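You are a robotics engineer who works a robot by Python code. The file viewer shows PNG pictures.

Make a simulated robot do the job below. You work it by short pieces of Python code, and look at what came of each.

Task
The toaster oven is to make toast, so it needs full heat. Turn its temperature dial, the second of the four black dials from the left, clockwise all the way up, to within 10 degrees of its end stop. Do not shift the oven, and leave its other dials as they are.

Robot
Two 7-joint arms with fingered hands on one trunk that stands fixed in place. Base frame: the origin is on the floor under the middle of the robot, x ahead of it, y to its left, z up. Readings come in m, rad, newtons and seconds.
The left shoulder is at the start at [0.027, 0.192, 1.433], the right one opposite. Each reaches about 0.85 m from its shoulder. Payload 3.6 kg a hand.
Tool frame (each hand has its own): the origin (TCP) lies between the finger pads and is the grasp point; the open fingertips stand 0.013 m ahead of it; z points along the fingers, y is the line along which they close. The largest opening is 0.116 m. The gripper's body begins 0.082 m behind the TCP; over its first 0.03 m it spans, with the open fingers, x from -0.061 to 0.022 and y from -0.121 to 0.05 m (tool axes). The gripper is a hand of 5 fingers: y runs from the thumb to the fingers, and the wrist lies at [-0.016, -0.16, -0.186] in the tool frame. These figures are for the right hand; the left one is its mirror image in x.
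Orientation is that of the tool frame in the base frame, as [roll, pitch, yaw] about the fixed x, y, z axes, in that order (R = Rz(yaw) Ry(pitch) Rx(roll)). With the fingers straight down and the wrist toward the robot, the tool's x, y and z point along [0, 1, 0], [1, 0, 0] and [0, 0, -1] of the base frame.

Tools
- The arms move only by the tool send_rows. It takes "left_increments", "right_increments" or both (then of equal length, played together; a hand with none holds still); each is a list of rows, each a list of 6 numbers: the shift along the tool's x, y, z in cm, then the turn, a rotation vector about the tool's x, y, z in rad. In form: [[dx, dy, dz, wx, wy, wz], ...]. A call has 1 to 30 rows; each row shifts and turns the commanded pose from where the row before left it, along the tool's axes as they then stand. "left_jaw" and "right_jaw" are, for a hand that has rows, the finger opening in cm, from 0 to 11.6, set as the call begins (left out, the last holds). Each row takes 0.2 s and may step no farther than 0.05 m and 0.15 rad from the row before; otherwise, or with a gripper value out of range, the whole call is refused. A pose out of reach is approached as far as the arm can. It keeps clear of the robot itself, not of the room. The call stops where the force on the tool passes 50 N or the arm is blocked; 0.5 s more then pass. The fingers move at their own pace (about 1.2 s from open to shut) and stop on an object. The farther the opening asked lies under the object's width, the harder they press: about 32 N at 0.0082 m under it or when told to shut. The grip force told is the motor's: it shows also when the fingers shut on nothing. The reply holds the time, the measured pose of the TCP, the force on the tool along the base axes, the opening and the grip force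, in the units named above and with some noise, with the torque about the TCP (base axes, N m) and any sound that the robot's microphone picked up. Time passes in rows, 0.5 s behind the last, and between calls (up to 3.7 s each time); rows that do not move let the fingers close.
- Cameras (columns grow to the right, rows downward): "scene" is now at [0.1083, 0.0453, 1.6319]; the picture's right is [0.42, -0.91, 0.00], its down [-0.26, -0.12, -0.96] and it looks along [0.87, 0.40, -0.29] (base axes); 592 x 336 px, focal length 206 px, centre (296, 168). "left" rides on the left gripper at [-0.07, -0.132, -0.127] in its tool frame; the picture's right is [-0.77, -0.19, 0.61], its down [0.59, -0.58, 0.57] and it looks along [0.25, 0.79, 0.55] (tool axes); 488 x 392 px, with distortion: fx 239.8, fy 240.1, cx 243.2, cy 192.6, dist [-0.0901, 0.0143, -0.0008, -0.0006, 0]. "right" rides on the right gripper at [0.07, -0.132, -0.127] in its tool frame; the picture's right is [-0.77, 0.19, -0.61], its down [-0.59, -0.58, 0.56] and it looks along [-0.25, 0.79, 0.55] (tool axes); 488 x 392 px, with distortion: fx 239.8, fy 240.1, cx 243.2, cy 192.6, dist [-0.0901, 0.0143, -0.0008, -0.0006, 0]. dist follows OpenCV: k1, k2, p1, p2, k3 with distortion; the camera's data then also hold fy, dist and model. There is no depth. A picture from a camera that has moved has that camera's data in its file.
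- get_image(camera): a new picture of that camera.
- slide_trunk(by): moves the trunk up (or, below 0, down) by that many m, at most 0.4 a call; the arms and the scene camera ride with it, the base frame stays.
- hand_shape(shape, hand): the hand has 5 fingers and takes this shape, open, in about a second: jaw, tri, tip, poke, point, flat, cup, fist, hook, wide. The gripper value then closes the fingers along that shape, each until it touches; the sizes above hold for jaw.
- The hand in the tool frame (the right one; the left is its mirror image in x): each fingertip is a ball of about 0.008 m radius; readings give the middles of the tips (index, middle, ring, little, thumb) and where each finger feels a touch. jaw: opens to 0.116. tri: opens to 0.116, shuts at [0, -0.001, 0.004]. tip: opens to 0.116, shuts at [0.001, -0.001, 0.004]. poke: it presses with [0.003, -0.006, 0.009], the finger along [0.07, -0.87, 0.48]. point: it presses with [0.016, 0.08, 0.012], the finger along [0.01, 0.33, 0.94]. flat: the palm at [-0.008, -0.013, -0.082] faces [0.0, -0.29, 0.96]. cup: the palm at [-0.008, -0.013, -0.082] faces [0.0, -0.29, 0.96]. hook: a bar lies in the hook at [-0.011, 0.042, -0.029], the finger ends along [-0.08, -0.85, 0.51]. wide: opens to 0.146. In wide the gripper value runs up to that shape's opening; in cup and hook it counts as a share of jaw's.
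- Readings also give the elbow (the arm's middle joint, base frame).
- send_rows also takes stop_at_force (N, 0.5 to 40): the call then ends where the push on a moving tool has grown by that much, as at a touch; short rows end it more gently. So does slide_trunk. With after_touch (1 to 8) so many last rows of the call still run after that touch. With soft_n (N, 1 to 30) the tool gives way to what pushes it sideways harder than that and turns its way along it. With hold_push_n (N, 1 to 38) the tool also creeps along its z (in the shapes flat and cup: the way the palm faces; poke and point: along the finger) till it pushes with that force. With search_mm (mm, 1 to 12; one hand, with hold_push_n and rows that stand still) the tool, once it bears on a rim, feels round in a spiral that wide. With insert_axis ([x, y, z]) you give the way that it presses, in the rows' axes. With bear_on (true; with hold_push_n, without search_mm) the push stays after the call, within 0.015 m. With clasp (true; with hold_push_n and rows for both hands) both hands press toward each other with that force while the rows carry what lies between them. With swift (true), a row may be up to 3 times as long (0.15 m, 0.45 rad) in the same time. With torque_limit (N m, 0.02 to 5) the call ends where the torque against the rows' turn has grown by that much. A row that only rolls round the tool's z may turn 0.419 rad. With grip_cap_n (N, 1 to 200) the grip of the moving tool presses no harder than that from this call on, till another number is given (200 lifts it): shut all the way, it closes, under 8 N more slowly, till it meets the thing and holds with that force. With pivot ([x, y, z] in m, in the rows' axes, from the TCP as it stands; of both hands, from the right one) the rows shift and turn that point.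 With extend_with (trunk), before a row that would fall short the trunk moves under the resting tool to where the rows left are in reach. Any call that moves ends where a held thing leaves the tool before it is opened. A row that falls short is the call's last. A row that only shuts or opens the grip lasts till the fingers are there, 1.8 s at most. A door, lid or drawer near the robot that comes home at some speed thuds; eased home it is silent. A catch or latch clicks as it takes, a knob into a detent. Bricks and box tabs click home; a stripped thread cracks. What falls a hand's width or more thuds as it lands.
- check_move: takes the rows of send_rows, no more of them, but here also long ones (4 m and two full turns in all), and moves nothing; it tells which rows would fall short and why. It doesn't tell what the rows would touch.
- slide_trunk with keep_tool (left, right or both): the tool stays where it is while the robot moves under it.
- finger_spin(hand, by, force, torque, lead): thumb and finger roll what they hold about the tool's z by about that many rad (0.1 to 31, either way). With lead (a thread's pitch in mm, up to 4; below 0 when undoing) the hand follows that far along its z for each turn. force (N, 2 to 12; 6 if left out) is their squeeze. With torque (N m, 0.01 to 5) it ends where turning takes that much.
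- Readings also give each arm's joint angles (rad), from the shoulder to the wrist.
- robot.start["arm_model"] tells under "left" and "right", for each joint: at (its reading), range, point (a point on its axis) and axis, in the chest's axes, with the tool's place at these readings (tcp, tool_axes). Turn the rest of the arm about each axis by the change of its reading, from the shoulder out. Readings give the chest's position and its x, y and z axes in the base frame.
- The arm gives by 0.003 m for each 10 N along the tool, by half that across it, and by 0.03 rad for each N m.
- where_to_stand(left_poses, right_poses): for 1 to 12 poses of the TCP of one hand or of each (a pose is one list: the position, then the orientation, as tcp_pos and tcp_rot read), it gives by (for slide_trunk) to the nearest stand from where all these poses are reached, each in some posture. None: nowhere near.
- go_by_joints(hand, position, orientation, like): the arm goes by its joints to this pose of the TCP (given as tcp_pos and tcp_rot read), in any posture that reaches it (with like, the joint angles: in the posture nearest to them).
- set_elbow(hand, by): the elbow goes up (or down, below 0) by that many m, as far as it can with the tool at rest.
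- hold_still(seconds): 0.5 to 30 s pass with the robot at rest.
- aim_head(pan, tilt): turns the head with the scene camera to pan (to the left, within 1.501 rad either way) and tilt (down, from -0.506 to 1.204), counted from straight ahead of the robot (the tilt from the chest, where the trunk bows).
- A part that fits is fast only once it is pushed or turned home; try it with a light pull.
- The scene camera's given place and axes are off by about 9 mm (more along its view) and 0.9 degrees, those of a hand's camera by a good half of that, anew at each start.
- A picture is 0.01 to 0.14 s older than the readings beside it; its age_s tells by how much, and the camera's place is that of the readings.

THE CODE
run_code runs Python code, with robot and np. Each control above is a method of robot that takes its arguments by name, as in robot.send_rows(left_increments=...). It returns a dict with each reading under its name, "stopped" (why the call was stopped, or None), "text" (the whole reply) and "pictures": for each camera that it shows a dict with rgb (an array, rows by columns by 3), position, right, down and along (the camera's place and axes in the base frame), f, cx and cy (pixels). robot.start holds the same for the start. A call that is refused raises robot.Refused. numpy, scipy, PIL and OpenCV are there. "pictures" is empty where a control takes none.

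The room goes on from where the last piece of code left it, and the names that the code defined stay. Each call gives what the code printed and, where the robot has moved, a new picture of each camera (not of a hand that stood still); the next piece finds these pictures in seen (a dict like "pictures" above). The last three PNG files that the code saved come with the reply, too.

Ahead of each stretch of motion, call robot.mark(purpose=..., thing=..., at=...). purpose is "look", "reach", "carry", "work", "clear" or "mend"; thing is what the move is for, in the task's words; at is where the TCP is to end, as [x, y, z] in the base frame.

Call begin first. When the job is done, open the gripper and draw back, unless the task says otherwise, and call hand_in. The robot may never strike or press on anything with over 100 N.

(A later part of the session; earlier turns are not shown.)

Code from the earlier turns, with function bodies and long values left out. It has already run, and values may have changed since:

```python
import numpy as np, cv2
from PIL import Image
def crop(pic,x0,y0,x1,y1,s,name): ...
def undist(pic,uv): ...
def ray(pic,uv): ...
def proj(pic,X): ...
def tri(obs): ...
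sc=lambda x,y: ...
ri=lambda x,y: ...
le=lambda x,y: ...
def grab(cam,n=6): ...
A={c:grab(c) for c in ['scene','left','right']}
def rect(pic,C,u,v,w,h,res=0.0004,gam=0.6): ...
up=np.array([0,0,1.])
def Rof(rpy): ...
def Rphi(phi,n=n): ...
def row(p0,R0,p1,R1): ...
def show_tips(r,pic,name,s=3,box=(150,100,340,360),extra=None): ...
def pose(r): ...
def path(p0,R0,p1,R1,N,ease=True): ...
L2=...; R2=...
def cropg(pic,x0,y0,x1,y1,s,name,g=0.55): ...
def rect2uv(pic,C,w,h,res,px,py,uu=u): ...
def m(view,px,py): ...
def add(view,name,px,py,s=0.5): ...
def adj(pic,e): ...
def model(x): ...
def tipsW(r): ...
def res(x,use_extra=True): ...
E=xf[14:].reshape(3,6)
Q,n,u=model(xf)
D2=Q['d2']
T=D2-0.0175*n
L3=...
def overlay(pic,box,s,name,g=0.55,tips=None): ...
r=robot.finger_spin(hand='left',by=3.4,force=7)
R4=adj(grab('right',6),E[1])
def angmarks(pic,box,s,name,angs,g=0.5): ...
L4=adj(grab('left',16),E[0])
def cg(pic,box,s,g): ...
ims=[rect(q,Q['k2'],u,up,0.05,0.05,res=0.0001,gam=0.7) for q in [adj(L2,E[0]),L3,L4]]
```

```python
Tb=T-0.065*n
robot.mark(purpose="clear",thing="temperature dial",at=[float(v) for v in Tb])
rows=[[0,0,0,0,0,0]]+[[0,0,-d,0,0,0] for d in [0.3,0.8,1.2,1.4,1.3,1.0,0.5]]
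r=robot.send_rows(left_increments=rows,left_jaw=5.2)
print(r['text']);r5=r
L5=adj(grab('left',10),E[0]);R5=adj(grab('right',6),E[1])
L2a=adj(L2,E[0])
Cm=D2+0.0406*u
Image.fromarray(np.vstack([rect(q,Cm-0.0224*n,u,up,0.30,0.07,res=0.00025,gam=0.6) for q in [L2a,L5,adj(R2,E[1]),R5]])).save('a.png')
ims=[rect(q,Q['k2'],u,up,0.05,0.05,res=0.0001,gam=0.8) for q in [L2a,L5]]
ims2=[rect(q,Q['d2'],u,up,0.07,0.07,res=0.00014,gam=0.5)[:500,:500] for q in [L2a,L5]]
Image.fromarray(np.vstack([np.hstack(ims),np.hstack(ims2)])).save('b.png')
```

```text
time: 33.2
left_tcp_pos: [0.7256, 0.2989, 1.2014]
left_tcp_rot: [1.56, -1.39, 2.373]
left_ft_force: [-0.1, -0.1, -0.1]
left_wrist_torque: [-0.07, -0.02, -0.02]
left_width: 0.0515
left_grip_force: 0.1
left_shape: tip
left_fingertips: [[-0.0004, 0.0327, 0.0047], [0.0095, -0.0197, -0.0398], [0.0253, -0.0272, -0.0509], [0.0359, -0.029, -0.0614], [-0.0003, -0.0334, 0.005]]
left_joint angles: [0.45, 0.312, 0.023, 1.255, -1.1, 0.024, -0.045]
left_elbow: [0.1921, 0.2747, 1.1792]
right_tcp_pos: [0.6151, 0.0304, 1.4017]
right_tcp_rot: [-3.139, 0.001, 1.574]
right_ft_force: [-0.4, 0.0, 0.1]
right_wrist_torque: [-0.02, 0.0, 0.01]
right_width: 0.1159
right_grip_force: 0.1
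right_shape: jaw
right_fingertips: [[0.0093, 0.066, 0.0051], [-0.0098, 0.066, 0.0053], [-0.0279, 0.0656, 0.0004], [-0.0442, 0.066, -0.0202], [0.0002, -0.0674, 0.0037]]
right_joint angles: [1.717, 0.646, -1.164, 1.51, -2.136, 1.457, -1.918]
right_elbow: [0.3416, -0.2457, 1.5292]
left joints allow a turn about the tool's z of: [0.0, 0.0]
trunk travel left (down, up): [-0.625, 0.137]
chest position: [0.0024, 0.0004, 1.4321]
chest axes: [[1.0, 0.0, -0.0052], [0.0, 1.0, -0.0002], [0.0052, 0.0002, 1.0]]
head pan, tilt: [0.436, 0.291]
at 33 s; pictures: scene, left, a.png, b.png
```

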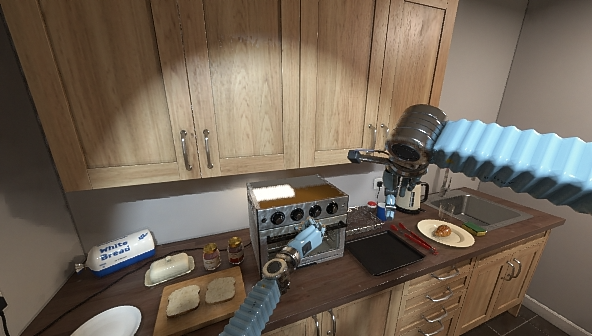

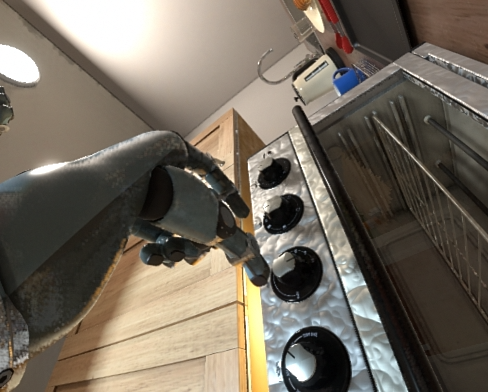

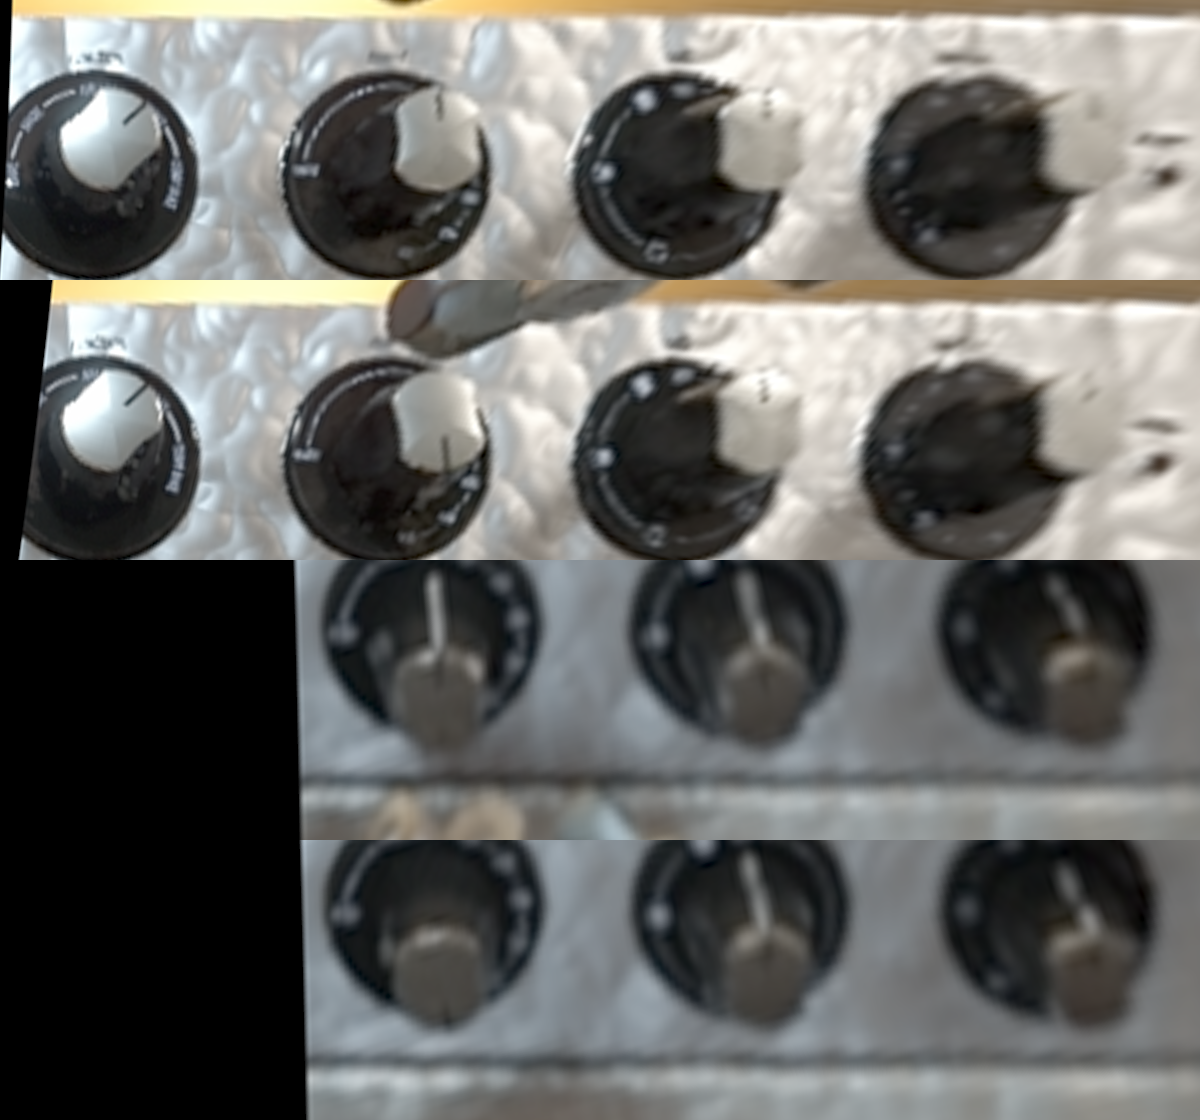

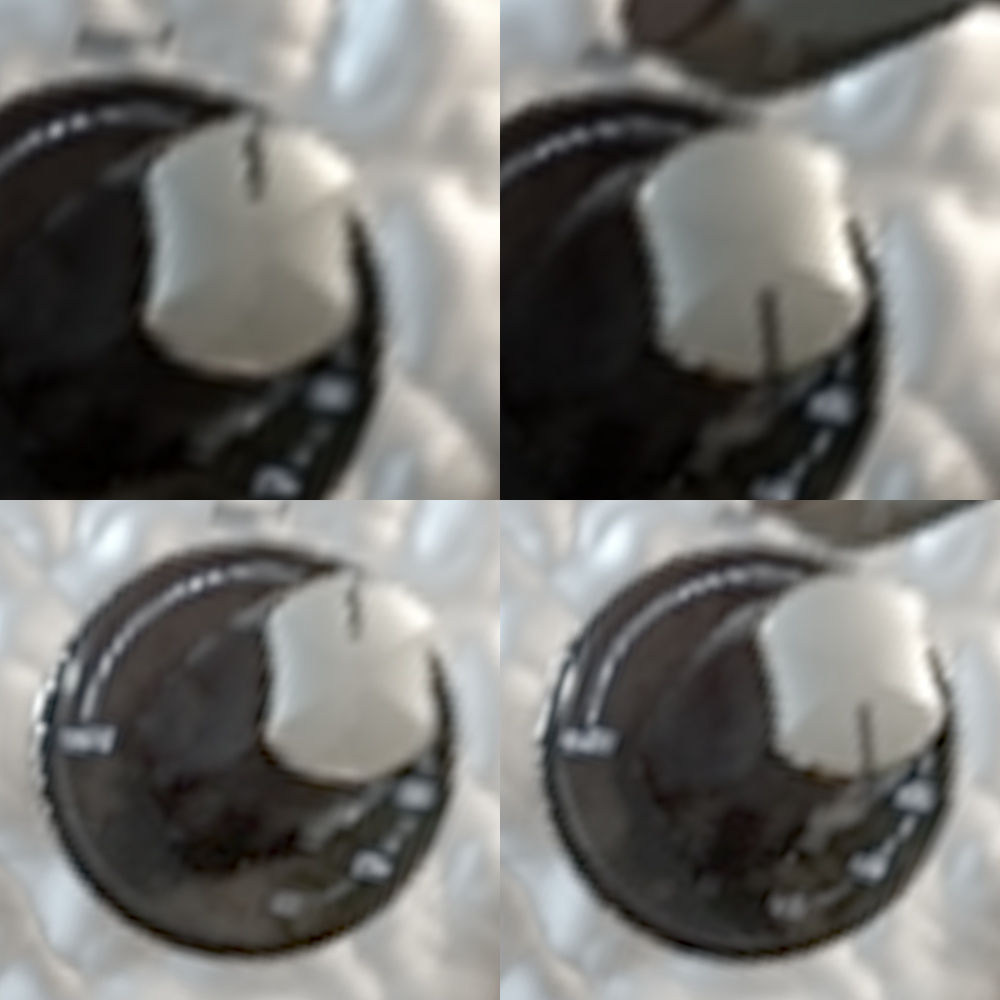

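```python
Tb=T-0.135*n
robot.mark(purpose="clear",thing="temperature dial",at=[float(v) for v in Tb])
rows=[[0,0,-d,0,0,0] for d in [0.6,1.3,1.7,1.6,1.2,0.6]]
c=robot.check_move(left_increments=rows);print(c['text'])
if 'every row is in reach' in c['text']:
    r=robot.send_rows(left_increments=rows,left_jaw=11.0)
    print(r['text'])
    L6=adj(grab('left',8),E[0]);S6=grab('scene',6)
    Image.fromarray(np.vstack([rect(q,Cm-0.0224*n,u,up,0.33,0.07,res=0.0003,gam=0.6) for q in [L2a,L6]])).save('a.png')
    Image.fromarray(np.hstack([cg(A['scene'],(240,170,360,285),5,0.9),cg(S6,(240,170,360,285),5,0.9)])).save('b.png')
```

```text
every row is in reach
left fingertips at the last pose, as now bent (base frame): [[0.702, 0.23, 1.208], [0.632, 0.236, 1.208], [0.618, 0.235, 1.222], [0.608, 0.231, 1.233], [0.656, 0.277, 1.196]]
time: 34.8
left_tcp_pos: [0.6751, 0.2486, 1.2027]
left_tcp_rot: [1.57, -1.39, 2.363]
left_ft_force: [0.5, 0.3, 0.0]
left_wrist_torque: [0.03, 0.02, 0.0]
left_width: 0.1092
left_grip_force: 0.0
left_shape: tip
left_fingertips: [[0.0001, 0.0617, 0.0061], [0.0102, -0.0202, -0.0413], [0.0253, -0.0272, -0.0509], [0.0359, -0.029, -0.0614], [-0.0002, -0.0628, 0.0047]]
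left_joint angles: [0.33, 0.436, -0.271, 1.534, -1.021, -0.286, 0.04]
left_elbow: [0.1556, 0.3071, 1.1717]
right_tcp_pos: [0.6152, 0.0303, 1.4017]
right_tcp_rot: [-3.139, 0.001, 1.574]
right_ft_force: [-0.2, 0.0, 0.1]
right_wrist_torque: [-0.02, 0.03, -0.03]
right_width: 0.1159
right_grip_force: 0.1
right_shape: jaw
right_fingertips: [[0.0093, 0.066, 0.0051], [-0.0098, 0.066, 0.0053], [-0.0279, 0.0656, 0.0004], [-0.0442, 0.066, -0.0202], [0.0002, -0.0674, 0.0037]]
right_joint angles: [1.719, 0.646, -1.162, 1.508, -2.136, 1.459, -1.918]
right_elbow: [0.3421, -0.2442, 1.5307]
left joints allow a turn about the tool's z of: [2.269, 0.0]
trunk travel left (down, up): [-0.625, 0.137]
chest position: [0.0025, 0.0002, 1.4316]
chest axes: [[1.0, 0.0, -0.0054], [0.0, 1.0, 0.0], [0.0054, 0.0, 1.0]]
head pan, tilt: [0.436, 0.291]
at 35 s; pictures: scene, left, a.png, b.png
```

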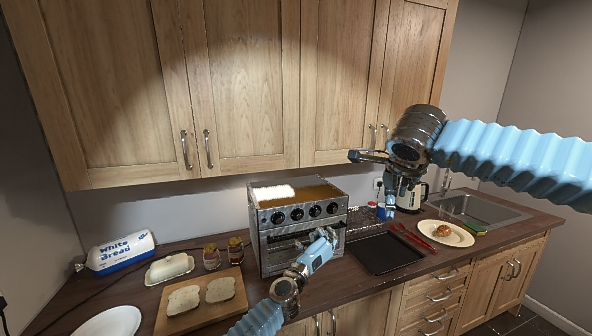

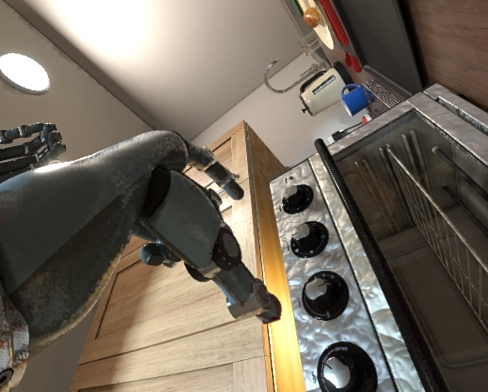

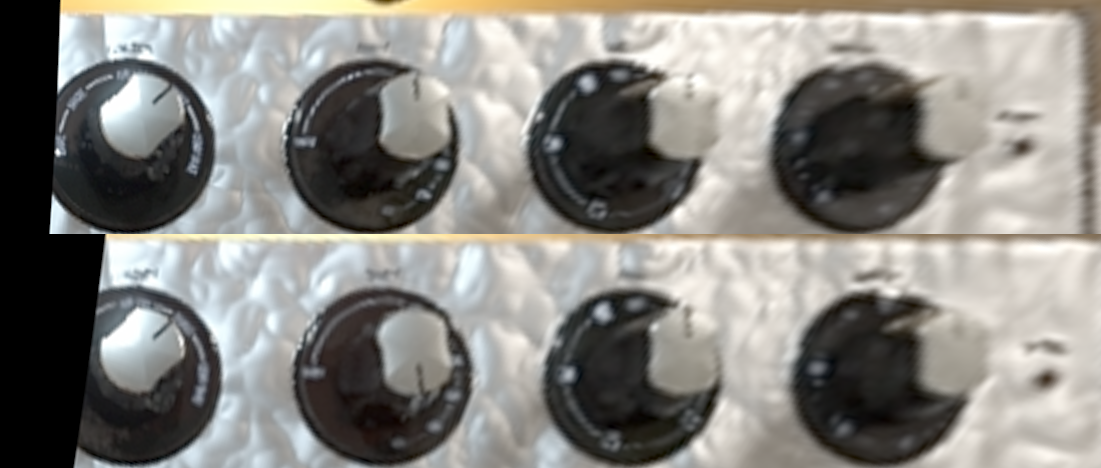

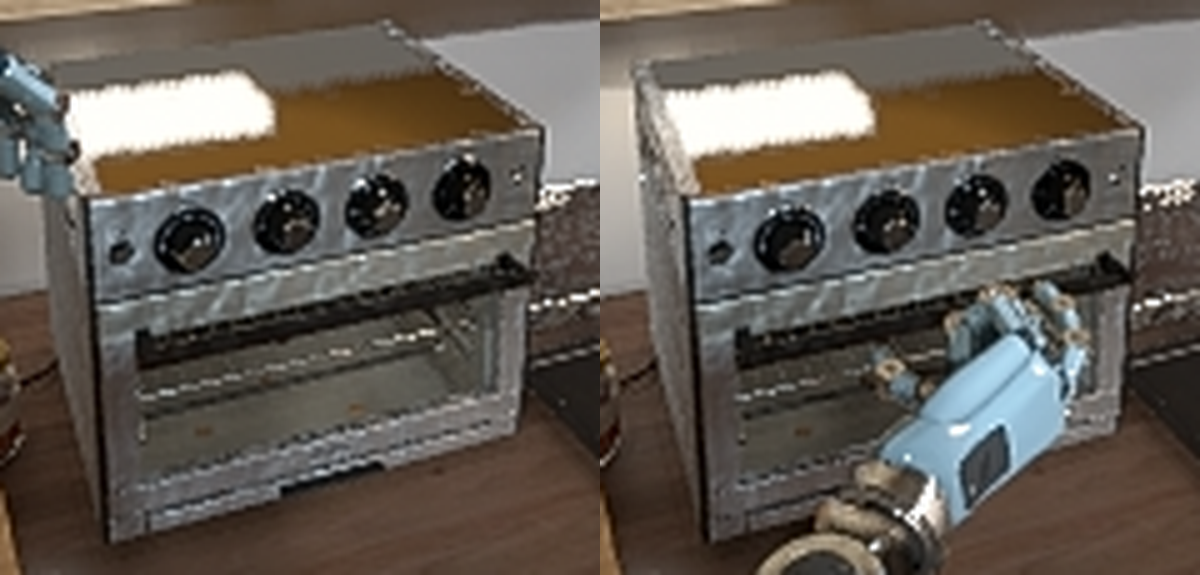

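Request:
hand_in()

```text
Handed in.
```

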